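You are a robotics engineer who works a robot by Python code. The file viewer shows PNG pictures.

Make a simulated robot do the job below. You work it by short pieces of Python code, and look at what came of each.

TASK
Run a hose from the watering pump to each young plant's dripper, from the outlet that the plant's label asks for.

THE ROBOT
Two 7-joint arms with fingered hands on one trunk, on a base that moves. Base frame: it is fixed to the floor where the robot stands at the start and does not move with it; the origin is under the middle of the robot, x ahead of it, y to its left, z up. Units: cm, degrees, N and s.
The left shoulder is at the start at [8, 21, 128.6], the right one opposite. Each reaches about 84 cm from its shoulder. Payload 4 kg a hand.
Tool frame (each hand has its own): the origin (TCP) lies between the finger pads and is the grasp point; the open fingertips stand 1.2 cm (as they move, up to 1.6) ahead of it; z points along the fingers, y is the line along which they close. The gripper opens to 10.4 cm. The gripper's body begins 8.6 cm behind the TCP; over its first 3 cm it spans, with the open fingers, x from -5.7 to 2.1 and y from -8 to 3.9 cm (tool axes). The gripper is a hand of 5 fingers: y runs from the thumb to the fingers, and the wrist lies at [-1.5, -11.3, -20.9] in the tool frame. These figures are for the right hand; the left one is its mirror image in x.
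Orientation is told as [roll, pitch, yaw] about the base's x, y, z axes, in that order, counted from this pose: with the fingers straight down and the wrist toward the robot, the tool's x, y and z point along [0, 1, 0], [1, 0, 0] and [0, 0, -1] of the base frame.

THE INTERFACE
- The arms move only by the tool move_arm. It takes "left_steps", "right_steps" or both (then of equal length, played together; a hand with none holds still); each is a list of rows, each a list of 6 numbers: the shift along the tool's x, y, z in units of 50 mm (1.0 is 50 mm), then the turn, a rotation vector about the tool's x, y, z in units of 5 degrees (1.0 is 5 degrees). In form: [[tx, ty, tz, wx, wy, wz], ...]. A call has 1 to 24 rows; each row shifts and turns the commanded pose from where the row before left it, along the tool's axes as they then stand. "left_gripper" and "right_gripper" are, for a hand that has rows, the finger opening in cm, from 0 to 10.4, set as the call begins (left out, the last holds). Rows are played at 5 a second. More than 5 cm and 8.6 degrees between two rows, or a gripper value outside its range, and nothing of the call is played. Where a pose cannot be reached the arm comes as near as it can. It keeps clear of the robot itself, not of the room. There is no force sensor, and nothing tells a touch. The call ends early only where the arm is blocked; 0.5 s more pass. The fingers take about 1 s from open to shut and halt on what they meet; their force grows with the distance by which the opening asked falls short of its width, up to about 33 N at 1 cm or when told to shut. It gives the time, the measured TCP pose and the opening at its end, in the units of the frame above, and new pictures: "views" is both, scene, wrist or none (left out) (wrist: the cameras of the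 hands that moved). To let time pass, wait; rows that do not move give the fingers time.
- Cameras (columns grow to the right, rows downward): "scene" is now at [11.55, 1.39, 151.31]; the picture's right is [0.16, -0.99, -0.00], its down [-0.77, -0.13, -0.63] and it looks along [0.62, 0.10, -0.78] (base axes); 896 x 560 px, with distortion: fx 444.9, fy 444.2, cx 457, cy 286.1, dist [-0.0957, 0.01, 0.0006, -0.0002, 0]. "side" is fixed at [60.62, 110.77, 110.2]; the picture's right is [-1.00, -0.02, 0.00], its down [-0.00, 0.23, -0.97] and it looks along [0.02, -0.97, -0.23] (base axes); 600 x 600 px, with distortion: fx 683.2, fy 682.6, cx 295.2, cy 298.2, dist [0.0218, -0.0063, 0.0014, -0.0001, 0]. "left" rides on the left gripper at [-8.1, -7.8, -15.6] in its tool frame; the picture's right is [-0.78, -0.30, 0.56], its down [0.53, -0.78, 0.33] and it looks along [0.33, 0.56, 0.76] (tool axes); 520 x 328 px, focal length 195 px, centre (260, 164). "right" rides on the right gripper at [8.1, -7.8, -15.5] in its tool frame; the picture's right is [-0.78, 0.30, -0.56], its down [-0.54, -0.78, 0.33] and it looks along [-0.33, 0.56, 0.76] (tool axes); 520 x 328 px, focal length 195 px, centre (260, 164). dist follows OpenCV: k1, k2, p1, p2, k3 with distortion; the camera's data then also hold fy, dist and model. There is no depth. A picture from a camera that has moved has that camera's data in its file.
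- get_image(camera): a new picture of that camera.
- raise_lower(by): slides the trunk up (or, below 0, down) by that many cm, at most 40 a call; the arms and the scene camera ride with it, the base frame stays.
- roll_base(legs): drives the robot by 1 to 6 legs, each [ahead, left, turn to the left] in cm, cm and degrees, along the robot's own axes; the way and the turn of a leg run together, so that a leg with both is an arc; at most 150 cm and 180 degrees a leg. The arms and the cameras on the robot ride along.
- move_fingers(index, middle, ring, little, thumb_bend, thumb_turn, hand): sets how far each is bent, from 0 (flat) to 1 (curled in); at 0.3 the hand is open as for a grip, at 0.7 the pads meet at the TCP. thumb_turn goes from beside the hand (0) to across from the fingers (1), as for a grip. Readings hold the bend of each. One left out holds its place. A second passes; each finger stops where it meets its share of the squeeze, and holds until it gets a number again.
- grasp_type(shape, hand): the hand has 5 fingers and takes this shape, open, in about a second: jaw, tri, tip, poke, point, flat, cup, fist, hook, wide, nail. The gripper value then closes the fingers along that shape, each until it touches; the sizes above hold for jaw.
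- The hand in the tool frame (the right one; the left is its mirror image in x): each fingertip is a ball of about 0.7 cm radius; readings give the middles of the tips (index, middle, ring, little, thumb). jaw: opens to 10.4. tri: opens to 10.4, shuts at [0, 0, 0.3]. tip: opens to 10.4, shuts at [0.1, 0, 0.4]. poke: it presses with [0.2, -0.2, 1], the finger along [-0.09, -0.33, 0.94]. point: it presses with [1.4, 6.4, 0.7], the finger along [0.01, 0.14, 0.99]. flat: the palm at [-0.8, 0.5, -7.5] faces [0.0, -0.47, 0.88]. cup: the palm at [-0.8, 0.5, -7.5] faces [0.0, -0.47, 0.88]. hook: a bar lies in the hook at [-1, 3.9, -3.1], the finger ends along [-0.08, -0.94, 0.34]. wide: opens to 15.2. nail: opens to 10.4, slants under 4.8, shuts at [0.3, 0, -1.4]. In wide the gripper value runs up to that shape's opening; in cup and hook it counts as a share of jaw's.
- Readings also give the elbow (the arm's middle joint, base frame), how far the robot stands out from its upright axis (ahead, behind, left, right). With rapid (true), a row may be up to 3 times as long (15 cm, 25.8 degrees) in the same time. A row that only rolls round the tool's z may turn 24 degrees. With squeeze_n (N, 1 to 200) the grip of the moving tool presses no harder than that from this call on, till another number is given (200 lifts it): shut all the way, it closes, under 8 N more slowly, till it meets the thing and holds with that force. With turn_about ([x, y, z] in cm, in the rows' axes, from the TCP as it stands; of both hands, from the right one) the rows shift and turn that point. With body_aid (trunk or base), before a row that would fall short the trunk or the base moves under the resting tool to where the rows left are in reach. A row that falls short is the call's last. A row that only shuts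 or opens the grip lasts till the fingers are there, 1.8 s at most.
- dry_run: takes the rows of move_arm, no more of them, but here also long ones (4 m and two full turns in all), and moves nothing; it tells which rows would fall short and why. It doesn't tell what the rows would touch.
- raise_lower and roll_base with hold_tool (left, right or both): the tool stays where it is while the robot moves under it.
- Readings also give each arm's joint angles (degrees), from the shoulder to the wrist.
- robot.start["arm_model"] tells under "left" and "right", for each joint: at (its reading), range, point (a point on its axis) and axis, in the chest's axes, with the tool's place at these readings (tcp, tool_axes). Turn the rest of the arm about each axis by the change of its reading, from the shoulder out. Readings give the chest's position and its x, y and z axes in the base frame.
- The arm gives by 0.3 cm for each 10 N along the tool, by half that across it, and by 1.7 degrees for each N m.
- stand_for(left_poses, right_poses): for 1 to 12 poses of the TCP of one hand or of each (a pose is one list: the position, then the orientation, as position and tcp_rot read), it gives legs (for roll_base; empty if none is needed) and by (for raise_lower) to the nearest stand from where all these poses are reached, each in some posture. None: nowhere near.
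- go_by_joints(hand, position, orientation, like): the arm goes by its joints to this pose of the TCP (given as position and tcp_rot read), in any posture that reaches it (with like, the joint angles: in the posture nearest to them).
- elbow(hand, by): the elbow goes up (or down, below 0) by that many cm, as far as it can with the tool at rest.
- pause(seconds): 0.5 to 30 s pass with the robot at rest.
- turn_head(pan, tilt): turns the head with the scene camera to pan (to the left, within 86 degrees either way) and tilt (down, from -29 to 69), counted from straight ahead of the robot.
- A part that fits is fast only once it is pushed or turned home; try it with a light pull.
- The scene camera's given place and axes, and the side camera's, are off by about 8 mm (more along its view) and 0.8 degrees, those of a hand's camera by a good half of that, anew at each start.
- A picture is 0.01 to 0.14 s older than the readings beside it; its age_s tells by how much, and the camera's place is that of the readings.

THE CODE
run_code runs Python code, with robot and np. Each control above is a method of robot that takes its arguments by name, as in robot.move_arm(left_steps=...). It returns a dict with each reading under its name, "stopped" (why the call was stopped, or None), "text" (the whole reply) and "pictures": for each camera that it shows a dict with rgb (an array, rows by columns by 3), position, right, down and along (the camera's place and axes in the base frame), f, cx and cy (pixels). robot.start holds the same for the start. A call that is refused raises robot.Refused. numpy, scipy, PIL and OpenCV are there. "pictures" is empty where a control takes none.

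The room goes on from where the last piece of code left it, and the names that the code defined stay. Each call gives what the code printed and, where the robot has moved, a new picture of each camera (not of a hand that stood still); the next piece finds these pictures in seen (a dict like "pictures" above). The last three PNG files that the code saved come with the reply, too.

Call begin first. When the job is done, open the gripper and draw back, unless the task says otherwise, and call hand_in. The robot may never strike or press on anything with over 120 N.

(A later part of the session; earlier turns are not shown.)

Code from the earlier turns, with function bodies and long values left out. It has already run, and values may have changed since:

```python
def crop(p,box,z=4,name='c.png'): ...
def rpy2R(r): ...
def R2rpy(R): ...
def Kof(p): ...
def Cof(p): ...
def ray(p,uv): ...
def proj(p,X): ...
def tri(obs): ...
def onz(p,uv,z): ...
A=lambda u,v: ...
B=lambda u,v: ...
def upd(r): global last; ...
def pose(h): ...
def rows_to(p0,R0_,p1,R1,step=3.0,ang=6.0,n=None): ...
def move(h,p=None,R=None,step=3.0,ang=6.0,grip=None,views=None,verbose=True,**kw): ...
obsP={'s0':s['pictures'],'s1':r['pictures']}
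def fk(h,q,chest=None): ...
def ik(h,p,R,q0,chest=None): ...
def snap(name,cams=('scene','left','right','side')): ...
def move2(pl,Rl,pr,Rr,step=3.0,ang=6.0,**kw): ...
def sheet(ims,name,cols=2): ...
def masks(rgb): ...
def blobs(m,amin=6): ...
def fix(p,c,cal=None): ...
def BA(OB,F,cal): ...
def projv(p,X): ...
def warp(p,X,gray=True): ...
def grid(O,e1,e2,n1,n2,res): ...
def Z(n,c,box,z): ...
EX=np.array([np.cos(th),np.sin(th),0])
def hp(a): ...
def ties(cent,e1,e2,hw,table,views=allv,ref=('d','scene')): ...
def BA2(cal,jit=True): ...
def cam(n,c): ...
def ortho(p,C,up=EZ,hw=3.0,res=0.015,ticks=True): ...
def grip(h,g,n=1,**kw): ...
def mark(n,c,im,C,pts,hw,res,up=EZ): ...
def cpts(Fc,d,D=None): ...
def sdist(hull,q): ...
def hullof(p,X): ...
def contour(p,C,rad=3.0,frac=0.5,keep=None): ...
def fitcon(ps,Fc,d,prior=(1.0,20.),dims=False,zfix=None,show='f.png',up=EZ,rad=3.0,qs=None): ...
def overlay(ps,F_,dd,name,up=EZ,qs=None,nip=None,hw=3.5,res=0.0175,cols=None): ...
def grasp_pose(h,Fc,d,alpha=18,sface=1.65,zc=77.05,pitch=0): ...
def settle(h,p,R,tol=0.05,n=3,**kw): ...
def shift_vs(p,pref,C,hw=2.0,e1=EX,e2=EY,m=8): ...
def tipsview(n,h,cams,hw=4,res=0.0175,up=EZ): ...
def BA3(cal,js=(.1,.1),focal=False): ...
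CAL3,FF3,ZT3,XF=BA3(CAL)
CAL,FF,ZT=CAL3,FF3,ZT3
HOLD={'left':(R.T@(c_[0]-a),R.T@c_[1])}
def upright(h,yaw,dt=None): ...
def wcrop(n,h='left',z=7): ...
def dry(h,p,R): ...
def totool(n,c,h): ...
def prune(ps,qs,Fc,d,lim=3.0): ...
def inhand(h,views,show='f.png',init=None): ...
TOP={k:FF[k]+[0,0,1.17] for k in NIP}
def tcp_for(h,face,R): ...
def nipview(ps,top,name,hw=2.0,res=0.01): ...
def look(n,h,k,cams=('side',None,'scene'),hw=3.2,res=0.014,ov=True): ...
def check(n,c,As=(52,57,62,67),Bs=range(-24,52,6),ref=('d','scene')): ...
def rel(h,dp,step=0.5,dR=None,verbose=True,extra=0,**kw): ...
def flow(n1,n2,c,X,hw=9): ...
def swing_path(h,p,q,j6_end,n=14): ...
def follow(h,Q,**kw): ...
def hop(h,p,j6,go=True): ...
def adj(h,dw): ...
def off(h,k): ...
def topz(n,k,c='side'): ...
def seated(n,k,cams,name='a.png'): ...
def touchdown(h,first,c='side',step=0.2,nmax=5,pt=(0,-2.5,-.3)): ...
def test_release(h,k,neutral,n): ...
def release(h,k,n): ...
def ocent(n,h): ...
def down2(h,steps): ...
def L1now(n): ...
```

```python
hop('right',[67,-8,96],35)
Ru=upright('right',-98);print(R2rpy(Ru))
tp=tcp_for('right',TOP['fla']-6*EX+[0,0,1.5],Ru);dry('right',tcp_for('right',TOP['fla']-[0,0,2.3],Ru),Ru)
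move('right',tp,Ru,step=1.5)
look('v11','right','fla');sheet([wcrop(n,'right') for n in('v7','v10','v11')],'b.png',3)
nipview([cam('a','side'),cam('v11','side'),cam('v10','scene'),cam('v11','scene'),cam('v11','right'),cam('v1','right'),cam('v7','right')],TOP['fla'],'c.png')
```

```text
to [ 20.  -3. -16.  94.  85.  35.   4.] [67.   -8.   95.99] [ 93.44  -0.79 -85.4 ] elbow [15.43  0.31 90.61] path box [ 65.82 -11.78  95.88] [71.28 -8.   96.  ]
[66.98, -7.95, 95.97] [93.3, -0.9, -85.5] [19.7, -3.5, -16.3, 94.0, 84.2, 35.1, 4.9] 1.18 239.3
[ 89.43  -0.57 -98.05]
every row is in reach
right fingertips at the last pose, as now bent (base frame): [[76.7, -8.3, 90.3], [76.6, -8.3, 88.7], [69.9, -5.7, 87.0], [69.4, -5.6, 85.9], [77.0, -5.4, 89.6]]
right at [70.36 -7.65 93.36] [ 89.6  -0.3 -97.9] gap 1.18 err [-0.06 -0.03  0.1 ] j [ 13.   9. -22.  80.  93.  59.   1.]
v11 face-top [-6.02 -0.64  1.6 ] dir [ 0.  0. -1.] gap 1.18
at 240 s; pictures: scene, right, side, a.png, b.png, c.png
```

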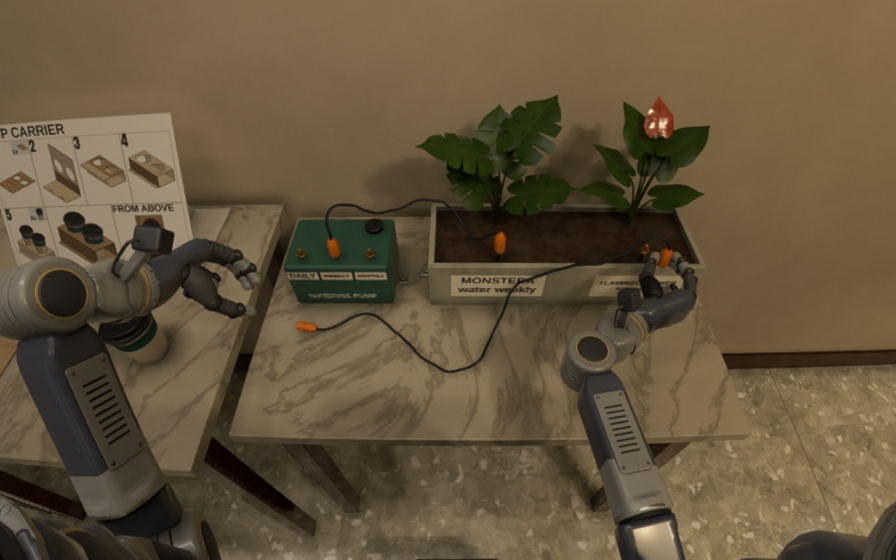

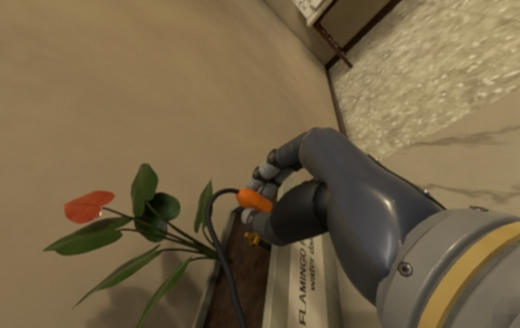

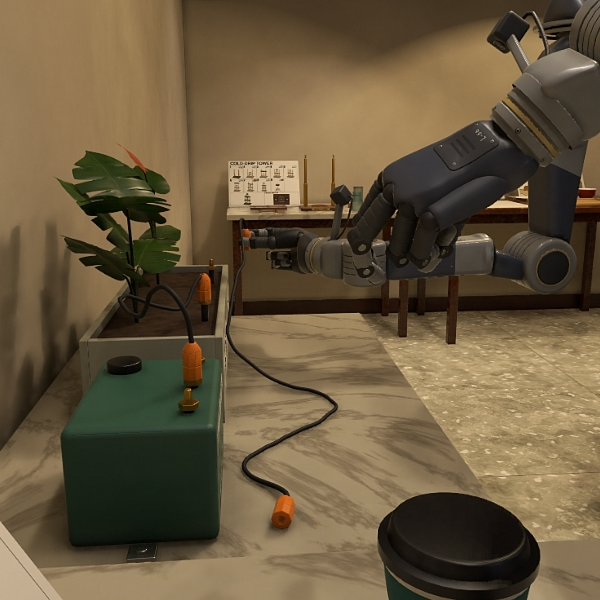

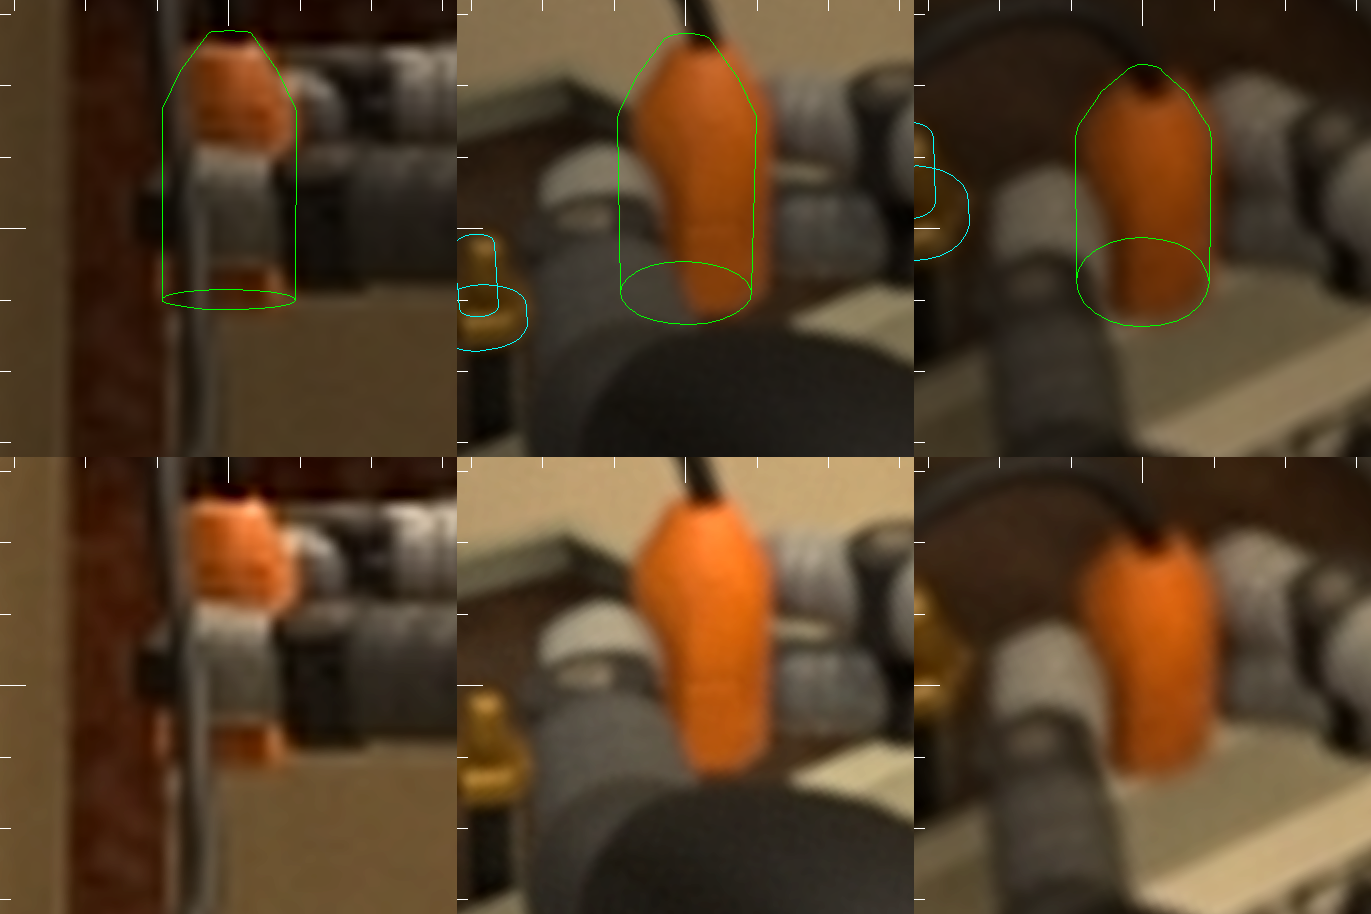

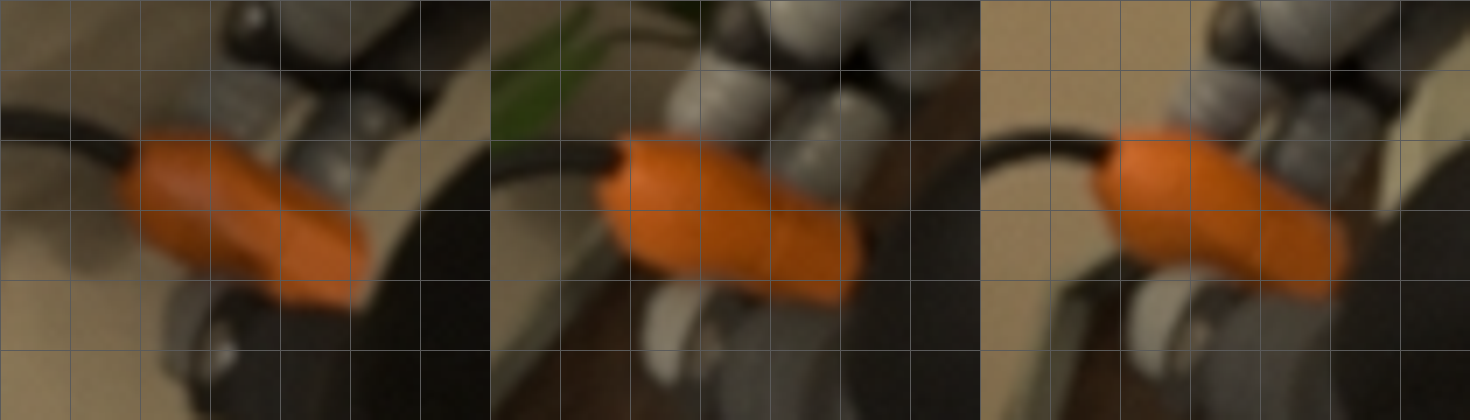

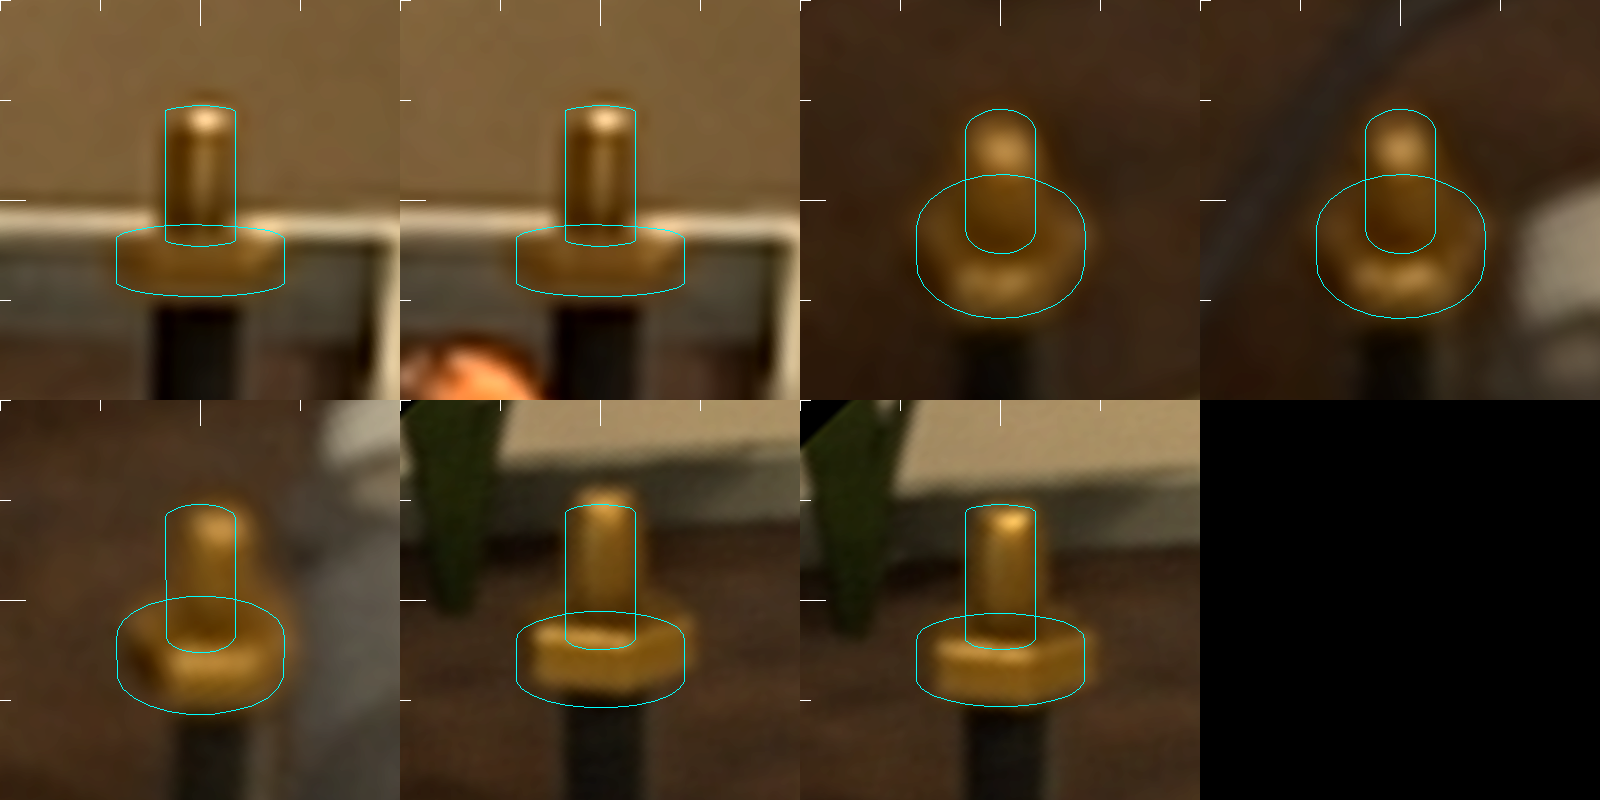

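```python
TOP['fla']=TOP['fla']+[.03,0,0]
adj('right',[.10,-.22,-.07]);o=off('right','fla');print(o)
rel('right',[-o[0],-o[1],0.7-o[2]],0.8,extra=1)
look('v12','right','fla')
```

```text
[-5.95 -0.86  1.53]
right moved [ 5.99  0.91 -0.86] at [76.35 -6.74 92.5 ] [ 89.7  -0.3 -97.9] gap 1.15 [[0.86, 1.2, 0.44], [-0.82, 1.21, 0.46], [-0.06, -1.67, 0.35]] t 242.5
v12 face-top [0.04 0.05 0.67] dir [ 0.01  0.   -1.  ] gap 1.15
at 243 s; pictures: scene, right, side, a.png
```

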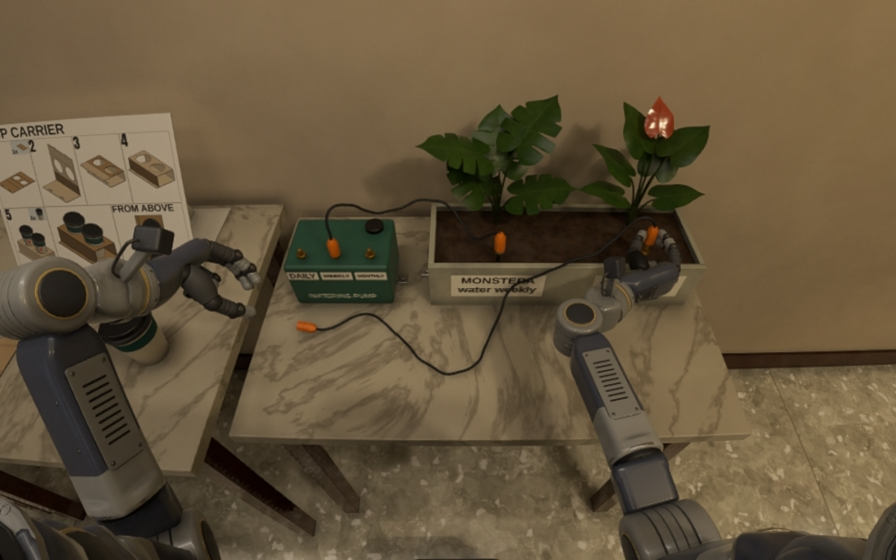

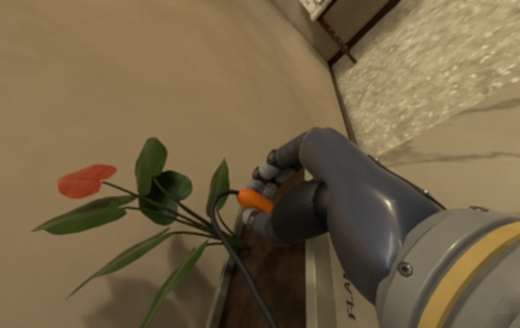

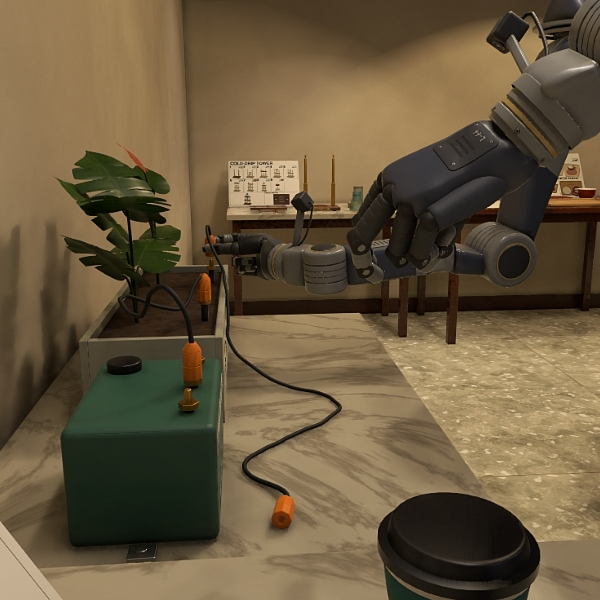

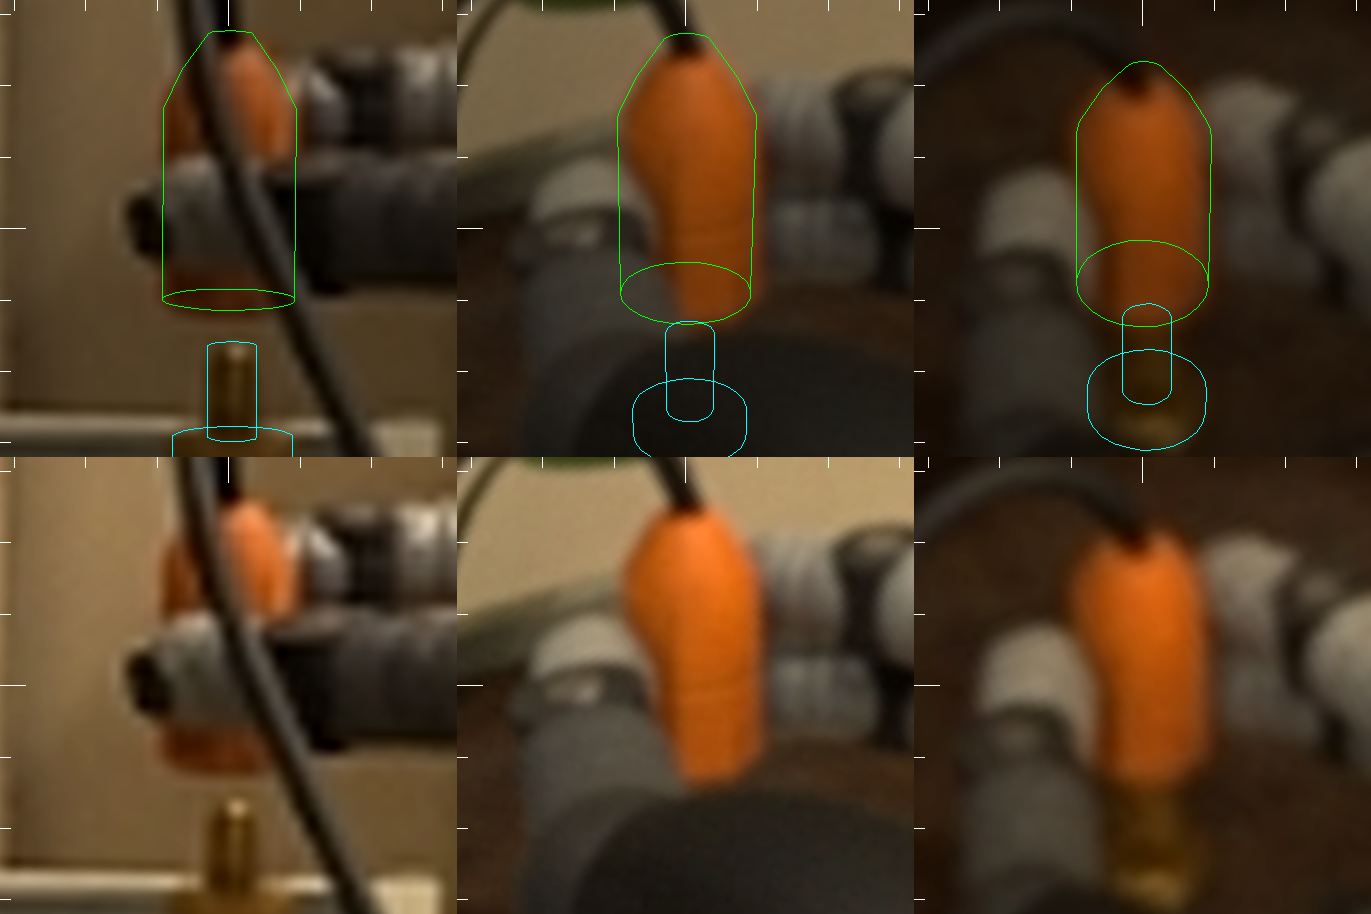

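```python
rel('right',[-.09,0,-.25],0.3)
rel('right',[0,0,-.75],0.2,extra=1)
look('v13','right','fla')
```

```text
right moved [-0.03  0.04 -0.31] at [76.32 -6.7  92.19] [ 89.6  -0.3 -97.8] gap 1.15 [[0.86, 1.2, 0.44], [-0.82, 1.21, 0.46], [-0.06, -1.67, 0.35]] t 243.0
right moved [ 0.01  0.05 -0.69] at [76.33 -6.65 91.5 ] [ 89.6  -0.5 -97.9] gap 1.19 [[1.04, 1.18, 0.41], [-0.91, 1.34, 0.32], [-0.07, -1.73, 0.31]] t 244.4
v13 face-top [ 0.02  0.13 -0.33] dir [ 0.  0. -1.] gap 1.19
at 244 s; pictures: scene, right, side, a.png
```

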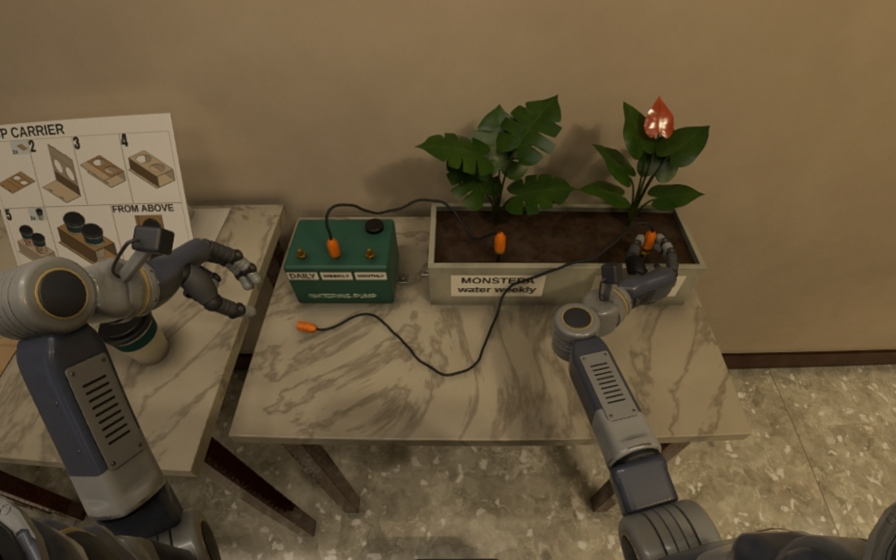

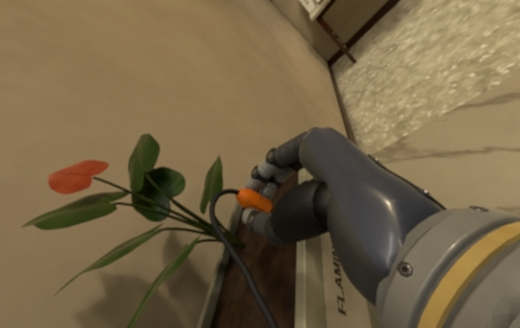

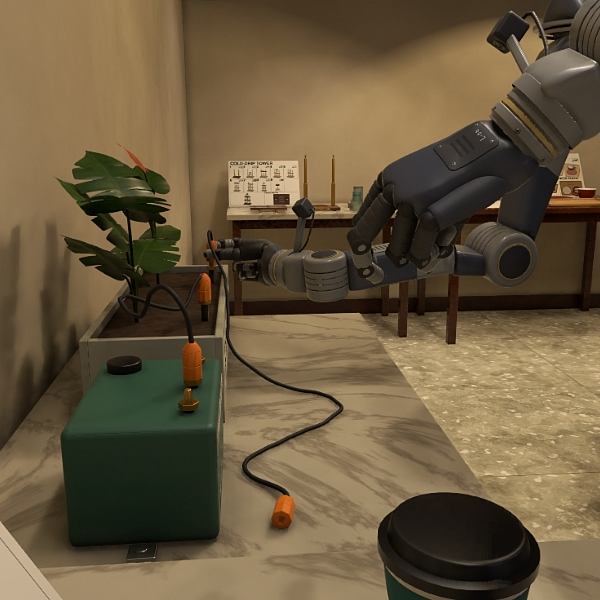

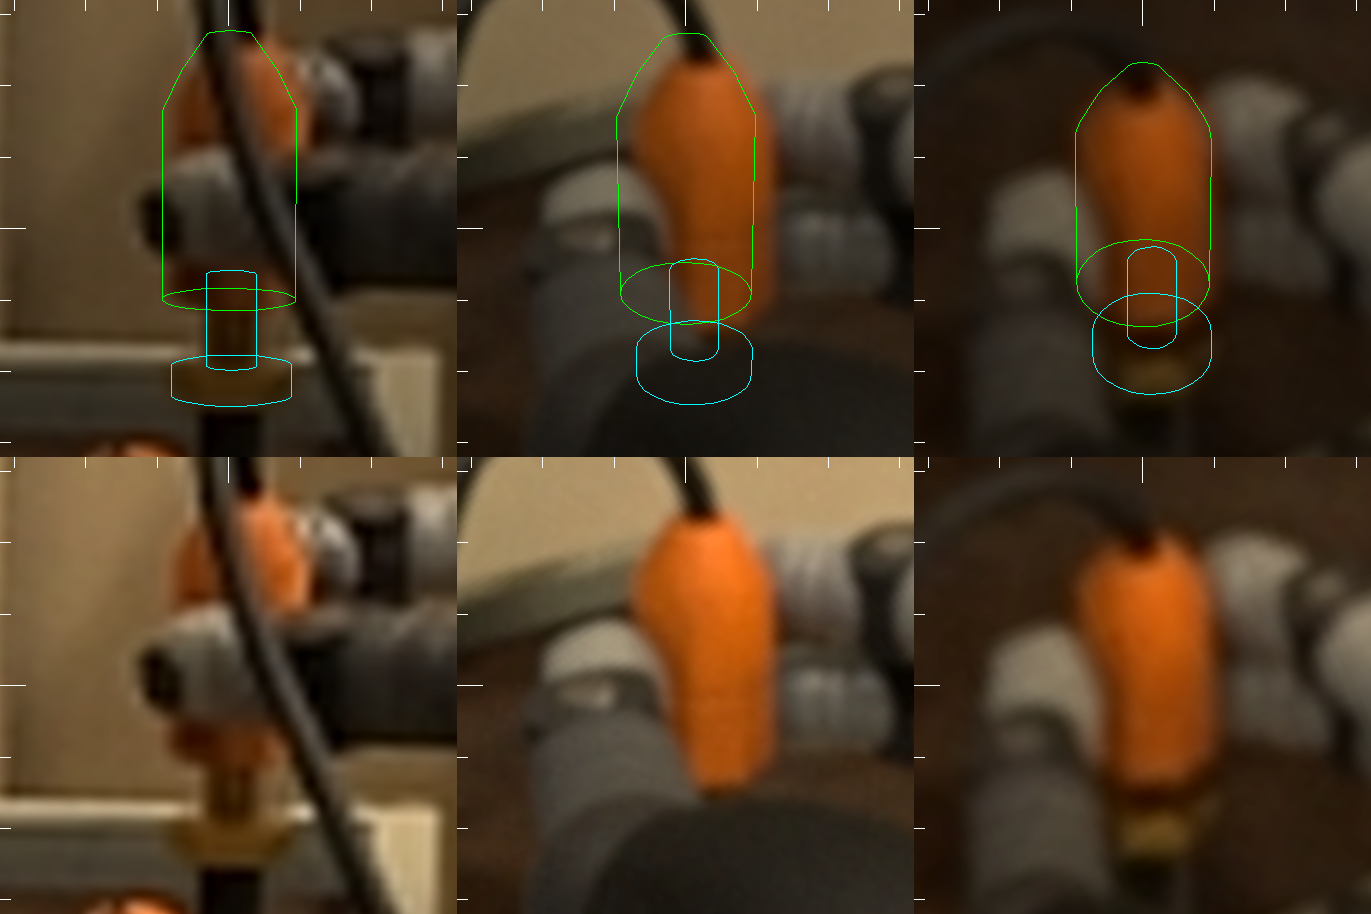

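```python
def tz(n,k): snap(n,('scene','side'));return topz(n,k,'scene'),topz(n,k,'side')
print(topz('v12','fla','scene'),topz('v13','fla','scene'))
rel('right',[0.04,0,-.55],0.2,extra=1);print(tz('v14','fla'))
grip('right',0,2,squeeze_n=20)
for i in range(3):
    rel('right',[0,0,-.35],0.2,extra=1);print(tz('v14','fla'))
look('v14','right','fla')
```

```text
(np.float64(4.26), np.float64(-0.06)) (np.float64(3.12), np.float64(-0.02))
right moved [-0.13 -0.11 -0.43] at [76.2  -6.76 91.07] [ 89.7  -0.3 -97.9] gap 1.24 [[1.04, 1.18, 0.41], [-0.91, 1.34, 0.32], [0.1, -1.61, 0.26]] t 245.3
((np.float64(2.84), np.float64(0.03)), (np.float64(2.24), np.float64(0.23)))
gap 1.13 tips [[1.04, 1.18, 0.41], [-0.79, 1.17, 0.42], [-0.01, -1.6, 0.24]] [0.66, 0.66, 1.0, 1.0, 0.64, 1.0]
right moved [-0.11  0.06 -0.23] at [76.11 -6.66 90.85] [ 89.9  -0.4 -98. ] gap 1.12 [[1.04, 1.18, 0.41], [-0.77, 1.27, 0.41], [0.09, -1.47, 0.29]] t 246.6
((np.float64(2.72), np.float64(0.07)), (np.float64(2.18), np.float64(0.19)))
right moved [ 0.13 -0.06 -0.12] at [76.24 -6.72 90.73] [ 90.   -0.4 -98. ] gap 1.12 [[1.04, 1.18, 0.41], [-0.77, 1.27, 0.41], [0.09, -1.47, 0.29]] t 247.4
((np.float64(2.64), np.float64(0.12)), (np.float64(2.0), np.float64(0.16)))
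right moved [ 0.1  -0.12 -0.38] at [76.34 -6.84 90.35] [ 90.1  -0.4 -97.8] gap 1.13 [[1.04, 1.18, 0.41], [-0.81, 1.19, 0.4], [0.09, -1.47, 0.29]] t 248.2
((np.float64(2.3), np.float64(0.09)), (np.float64(1.68), np.float64(0.09)))
v14 face-top [ 0.05 -0.06 -1.48] dir [ 0.01  0.   -1.  ] gap 1.13
at 248 s; pictures: scene, right, side, a.png
```

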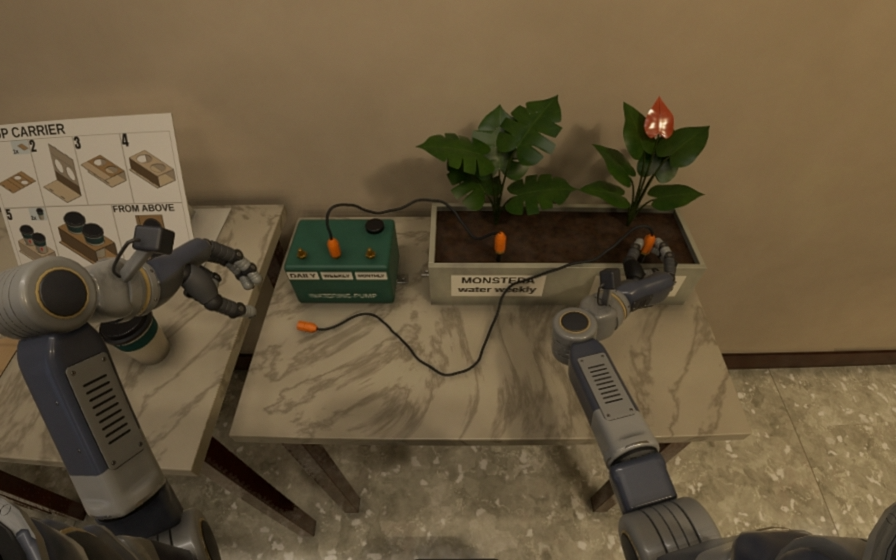

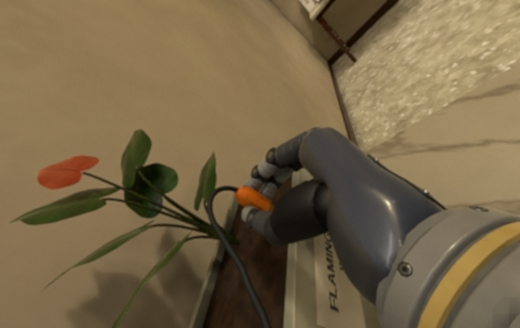

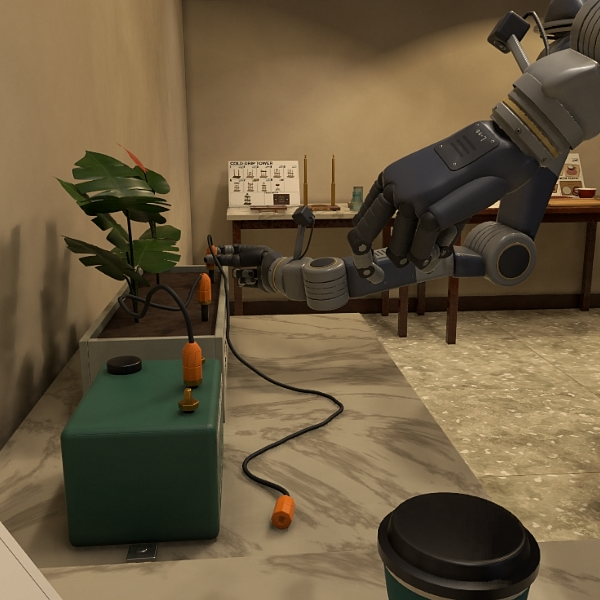

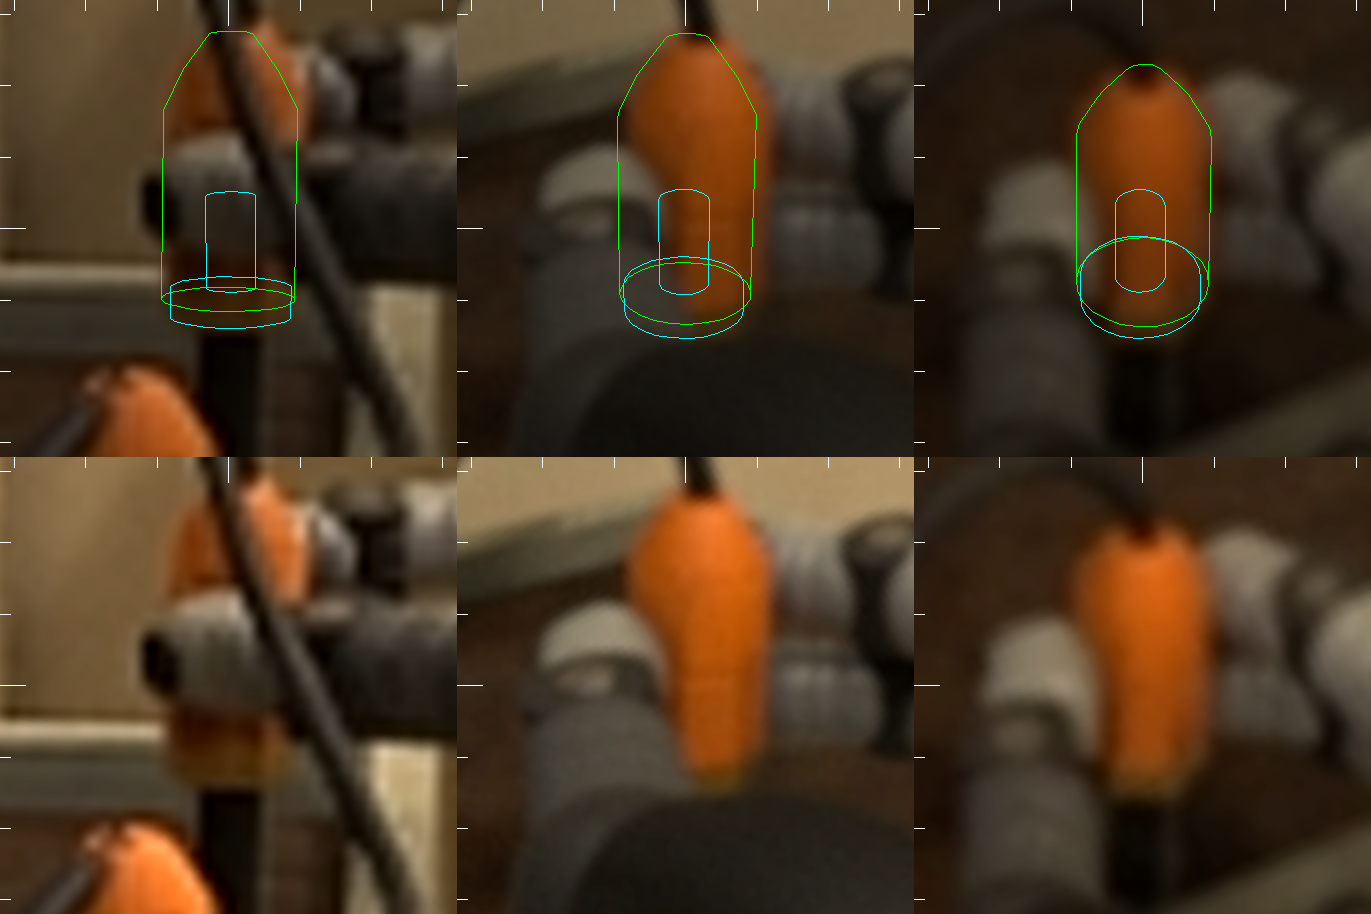

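```python
def test2(h,k,neutral,n):
    rel(h,[0,0,-.25],0.2,extra=1);print('push',tz(n,k))
    rel(h,[0,0,neutral+.25],0.2,extra=1);print('neutral',tz(n,k))
    rel(h,[0,0,.25],0.2,extra=1);print('pull',tz(n,k))
    rel(h,[0,0,-.45],0.2,extra=1);print('back',tz(n,k))
test2('right','fla',0.7,'v15')
release('right','fla','v16');print(topz('v16','fla','scene'))
```

```text
right moved [ 0.01  0.01 -0.04] at [76.35 -6.83 90.31] [ 90.2  -0.4 -97.9] gap 1.12 [[1.04, 1.18, 0.41], [-0.81, 1.19, 0.4], [0.22, -1.48, 0.35]] t 248.9
push ((np.float64(2.36), np.float64(0.05)), (np.float64(1.72), np.float64(0.08)))
right moved [-0.13  0.17  0.2 ] at [76.22 -6.66 90.51] [ 89.5  -0.2 -97.8] gap 1.14 [[0.87, 1.16, 0.37], [-0.81, 1.19, 0.4], [-0.04, -1.54, 0.29]] t 250.2
neutral ((np.float64(2.34), np.float64(0.01)), (np.float64(1.7), np.float64(0.09)))
right moved [ 0.08 -0.04  0.14] at [76.3  -6.7  90.65] [ 89.3  -0.2 -97.8] gap 1.13 [[0.87, 1.16, 0.37], [-0.9, 1.2, 0.38], [-0.12, -1.52, 0.31]] t 250.9
pull ((np.float64(2.34), np.float64(-0.03)), (np.float64(1.78), np.float64(0.09)))
right moved [ 0.03 -0.03 -0.1 ] at [76.33 -6.73 90.55] [ 89.8  -0.4 -97.9] gap 1.09 [[0.93, 1.12, 0.38], [-0.84, 1.26, 0.33], [-0.11, -1.55, 0.3]] t 251.8
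back ((np.float64(2.34), np.float64(-0.06)), (np.float64(1.7), np.float64(0.11)))
gap 3.5 tips [[0.9, 2.54, 0.42], [-0.92, 2.53, 0.45], [-0.04, -2.61, 0.28]] [0.56, 0.57, 0.95, 0.96, 0.57, 1.0]
right moved [-3.18  0.41  0.33] at [73.21 -6.41 90.79] [ 89.4  -0.3 -97.8] gap 3.5 [[0.9, 2.54, 0.42], [-0.92, 2.53, 0.45], [-0.04, -2.61, 0.28]] t 254.9
right moved [-5.77  0.91  2.04] at [67.44 -5.5  92.83] [ 89.4  -0.2 -97.8] gap 3.5 [[0.9, 2.54, 0.42], [-0.92, 2.53, 0.45], [-0.04, -2.61, 0.28]] t 256.3
(np.float64(1.8), np.float64(0.23))
(np.float64(2.38), np.float64(0.01))
at 256 s; pictures: scene, right, side, a.png
```

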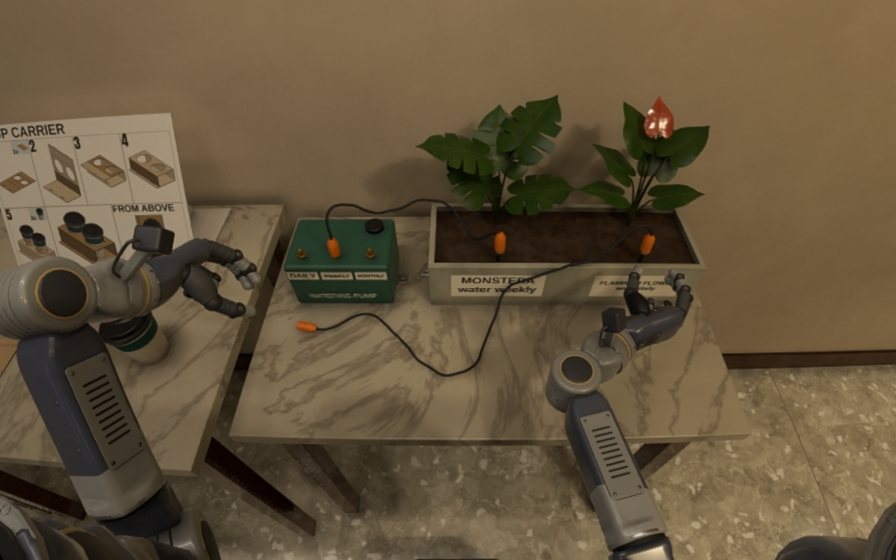

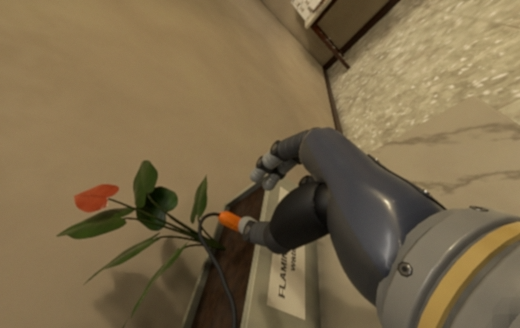

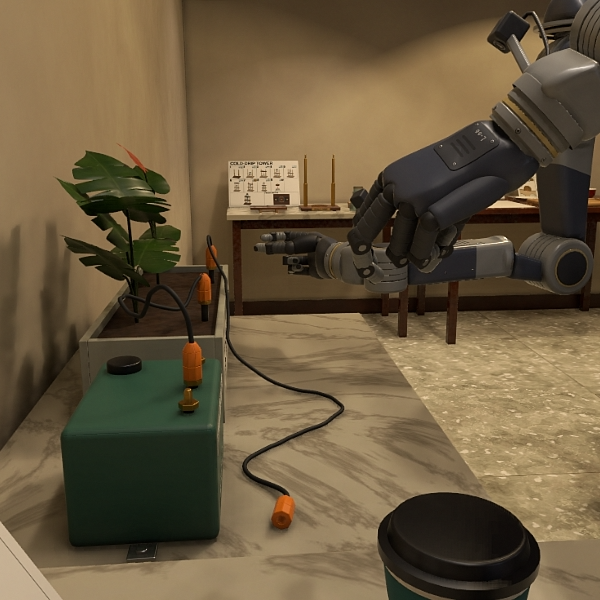

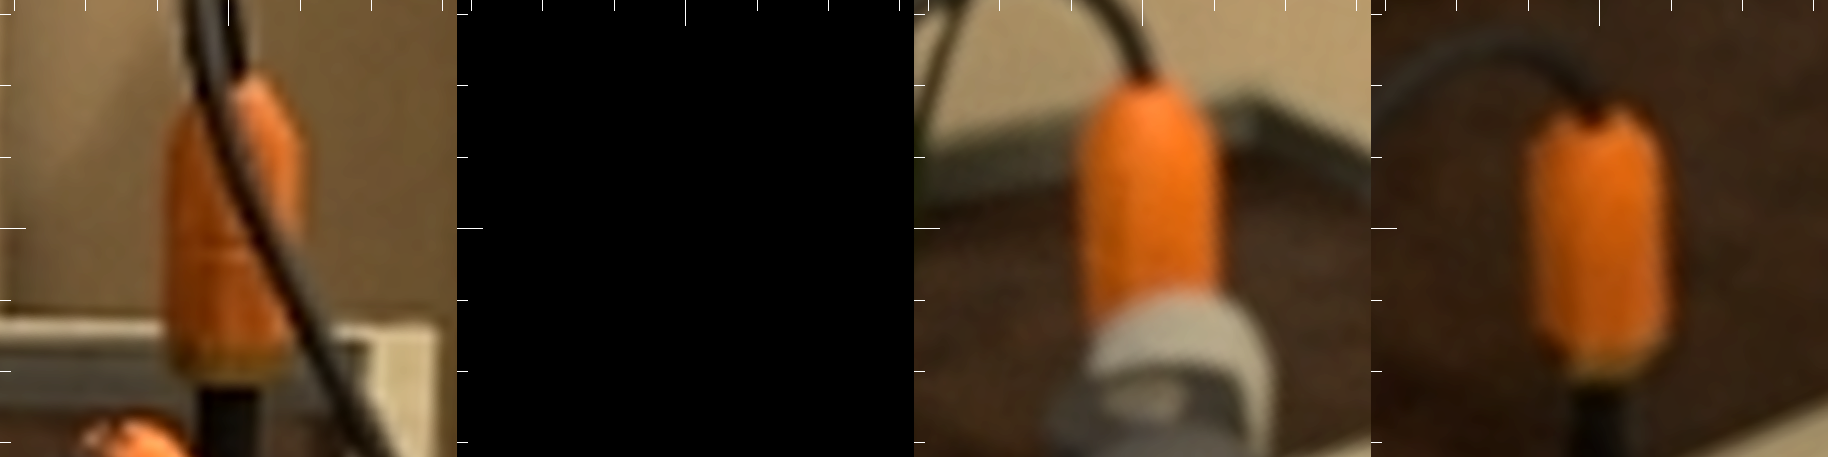

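```python
move('right',[56,-12,98],[88,0,-90],verbose=False)
move('left',[56,52,88],[0,0,-5],grip=3.0)
snap('w0')
c0=L1now('w0');print(c0)
L1=fitcon([cam('w0','side'),cam('w0','left'),cam('v16','scene')],np.array([62.3,53.5,76.85])+1.7*np.array([.2,.98,0]),np.array([.2,.98,0]),show='f.png',zfix=ZT+.97);print(L1)
gp,gR=grasp_pose('left',L1[0],L1[1],alpha=2,zc=ZT+1.0,pitch=-1.5,sface=1.65);print(gp,R2rpy(gR))
for t in([.9,4.6,-2.9],[-.9,4.6,-2.9]):print('PIP outer along EX',(gp+gR@np.array(t))@EX+.75)
print('pump face',XF[-3:]@EX,[onz(cam('w0','side'),u,ZT)@EX for u in((219,537),(219,530))])
```

```text
left at [55.86 51.96 88.1 ] [ 0.1  0.2 -4.9] gap 2.92 err [-0.14 -0.04  0.1 ] j [ 45.  23. -34. 102.  24. -85. -14.]
[array([62.24, 53.51, 76.81])]
(array([62.44, 55.01, 76.76]), array([ 0.12,  0.99, -0.02]))
[62.23 53.36 77.19] [ 2.   -1.5  -6.89]
PIP outer along EX 72.72481109221864
PIP outer along EX 72.32832292193395
pump face [73.02 72.99 73.2 ] [np.float64(73.33932747391027), np.float64(73.36373569260383)]
at 260 s; pictures: scene, right, left, side, f.png
```

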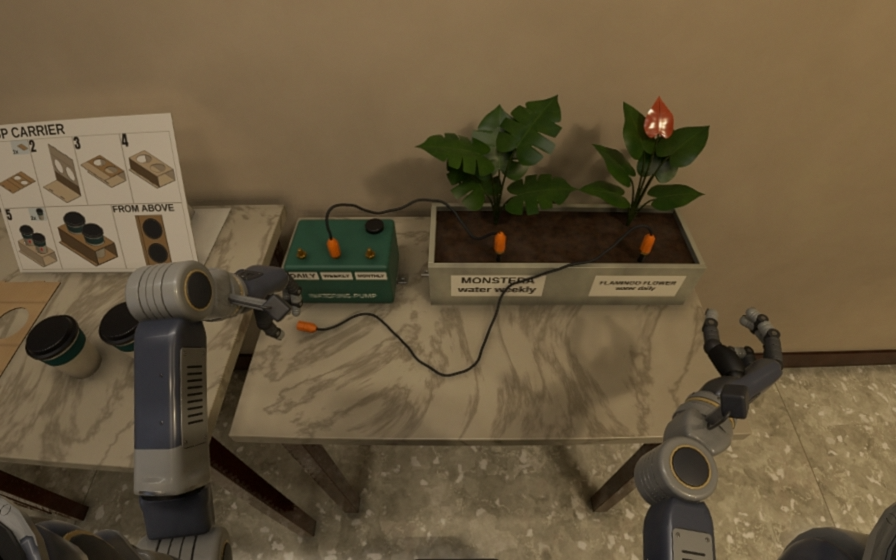

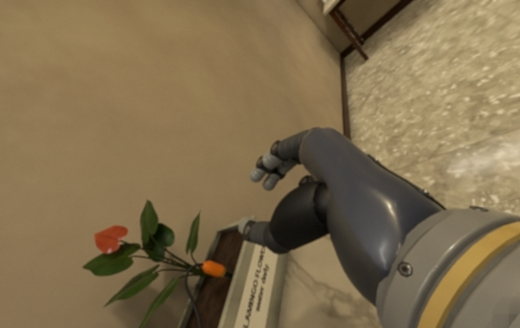

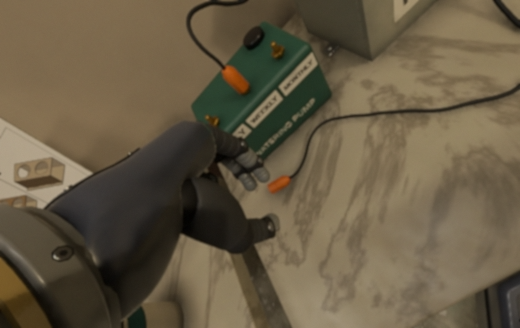

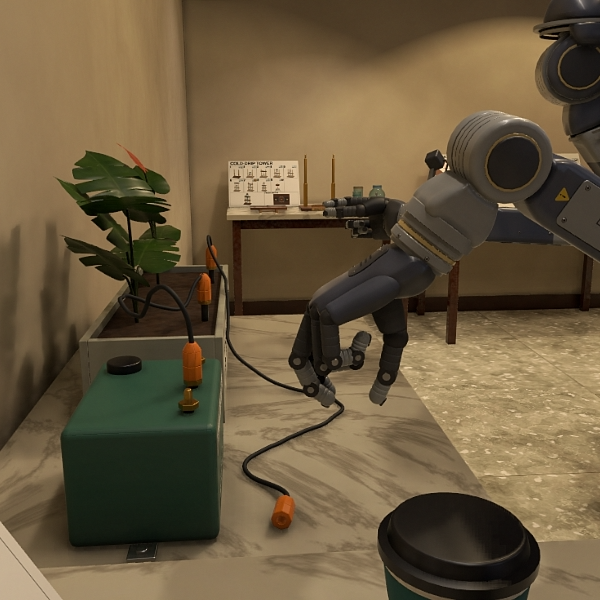

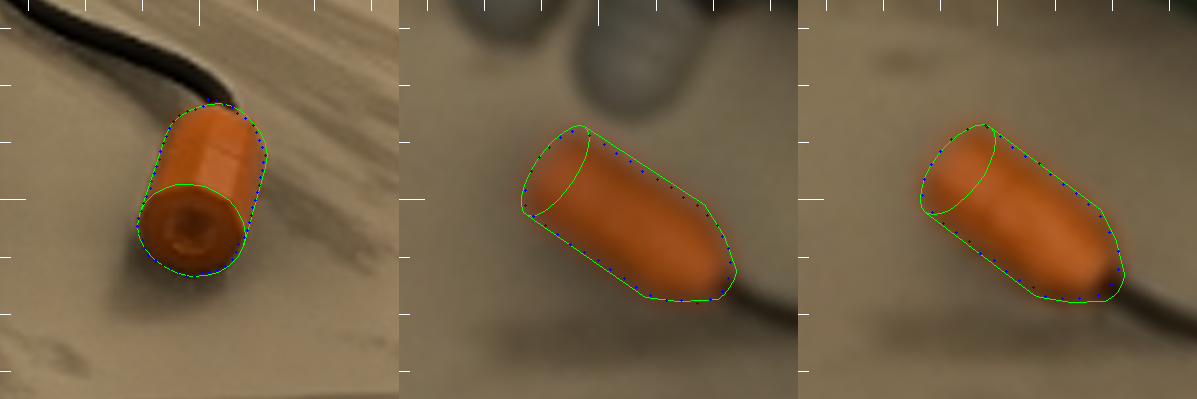

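```python
p=cam('w0','side');o,v=ray(p,(289.5,360));X=o+v*(52.4-o[1])/v[1];print('PIP outer',X,X-obsP['w0']['L'][0])
gp,gR=grasp_pose('left',L1[0],L1[1],alpha=2,zc=ZT+1.0,pitch=-2,sface=1.65)
gp=gp-0.25*EX
move('left',gp+[-3,0,3],gR,step=1.5);move('left',gp+[-.6,0,2.4],gR,step=0.8)
snap('w1');sheet(tipsview('w1','left',['side','left'],hw=7,res=.025),'a.png')
```

```text
PIP outer [61.66 52.4  91.04] [5.8  0.44 2.94]
left at [59.12 53.36 80.31] [ 1.8 -1.9 -6.9] gap 2.92 err [0.14 0.03 0.12] j [ 44.  20. -35.  88.  24. -67. -23.]
left at [61.29 53.41 79.36] [ 1.8 -1.8 -7. ] gap 2.92 err [-0.09  0.08 -0.23] j [ 42.  24. -37.  82.  25. -64. -21.]
at 263 s; pictures: scene, left, side, a.png
```

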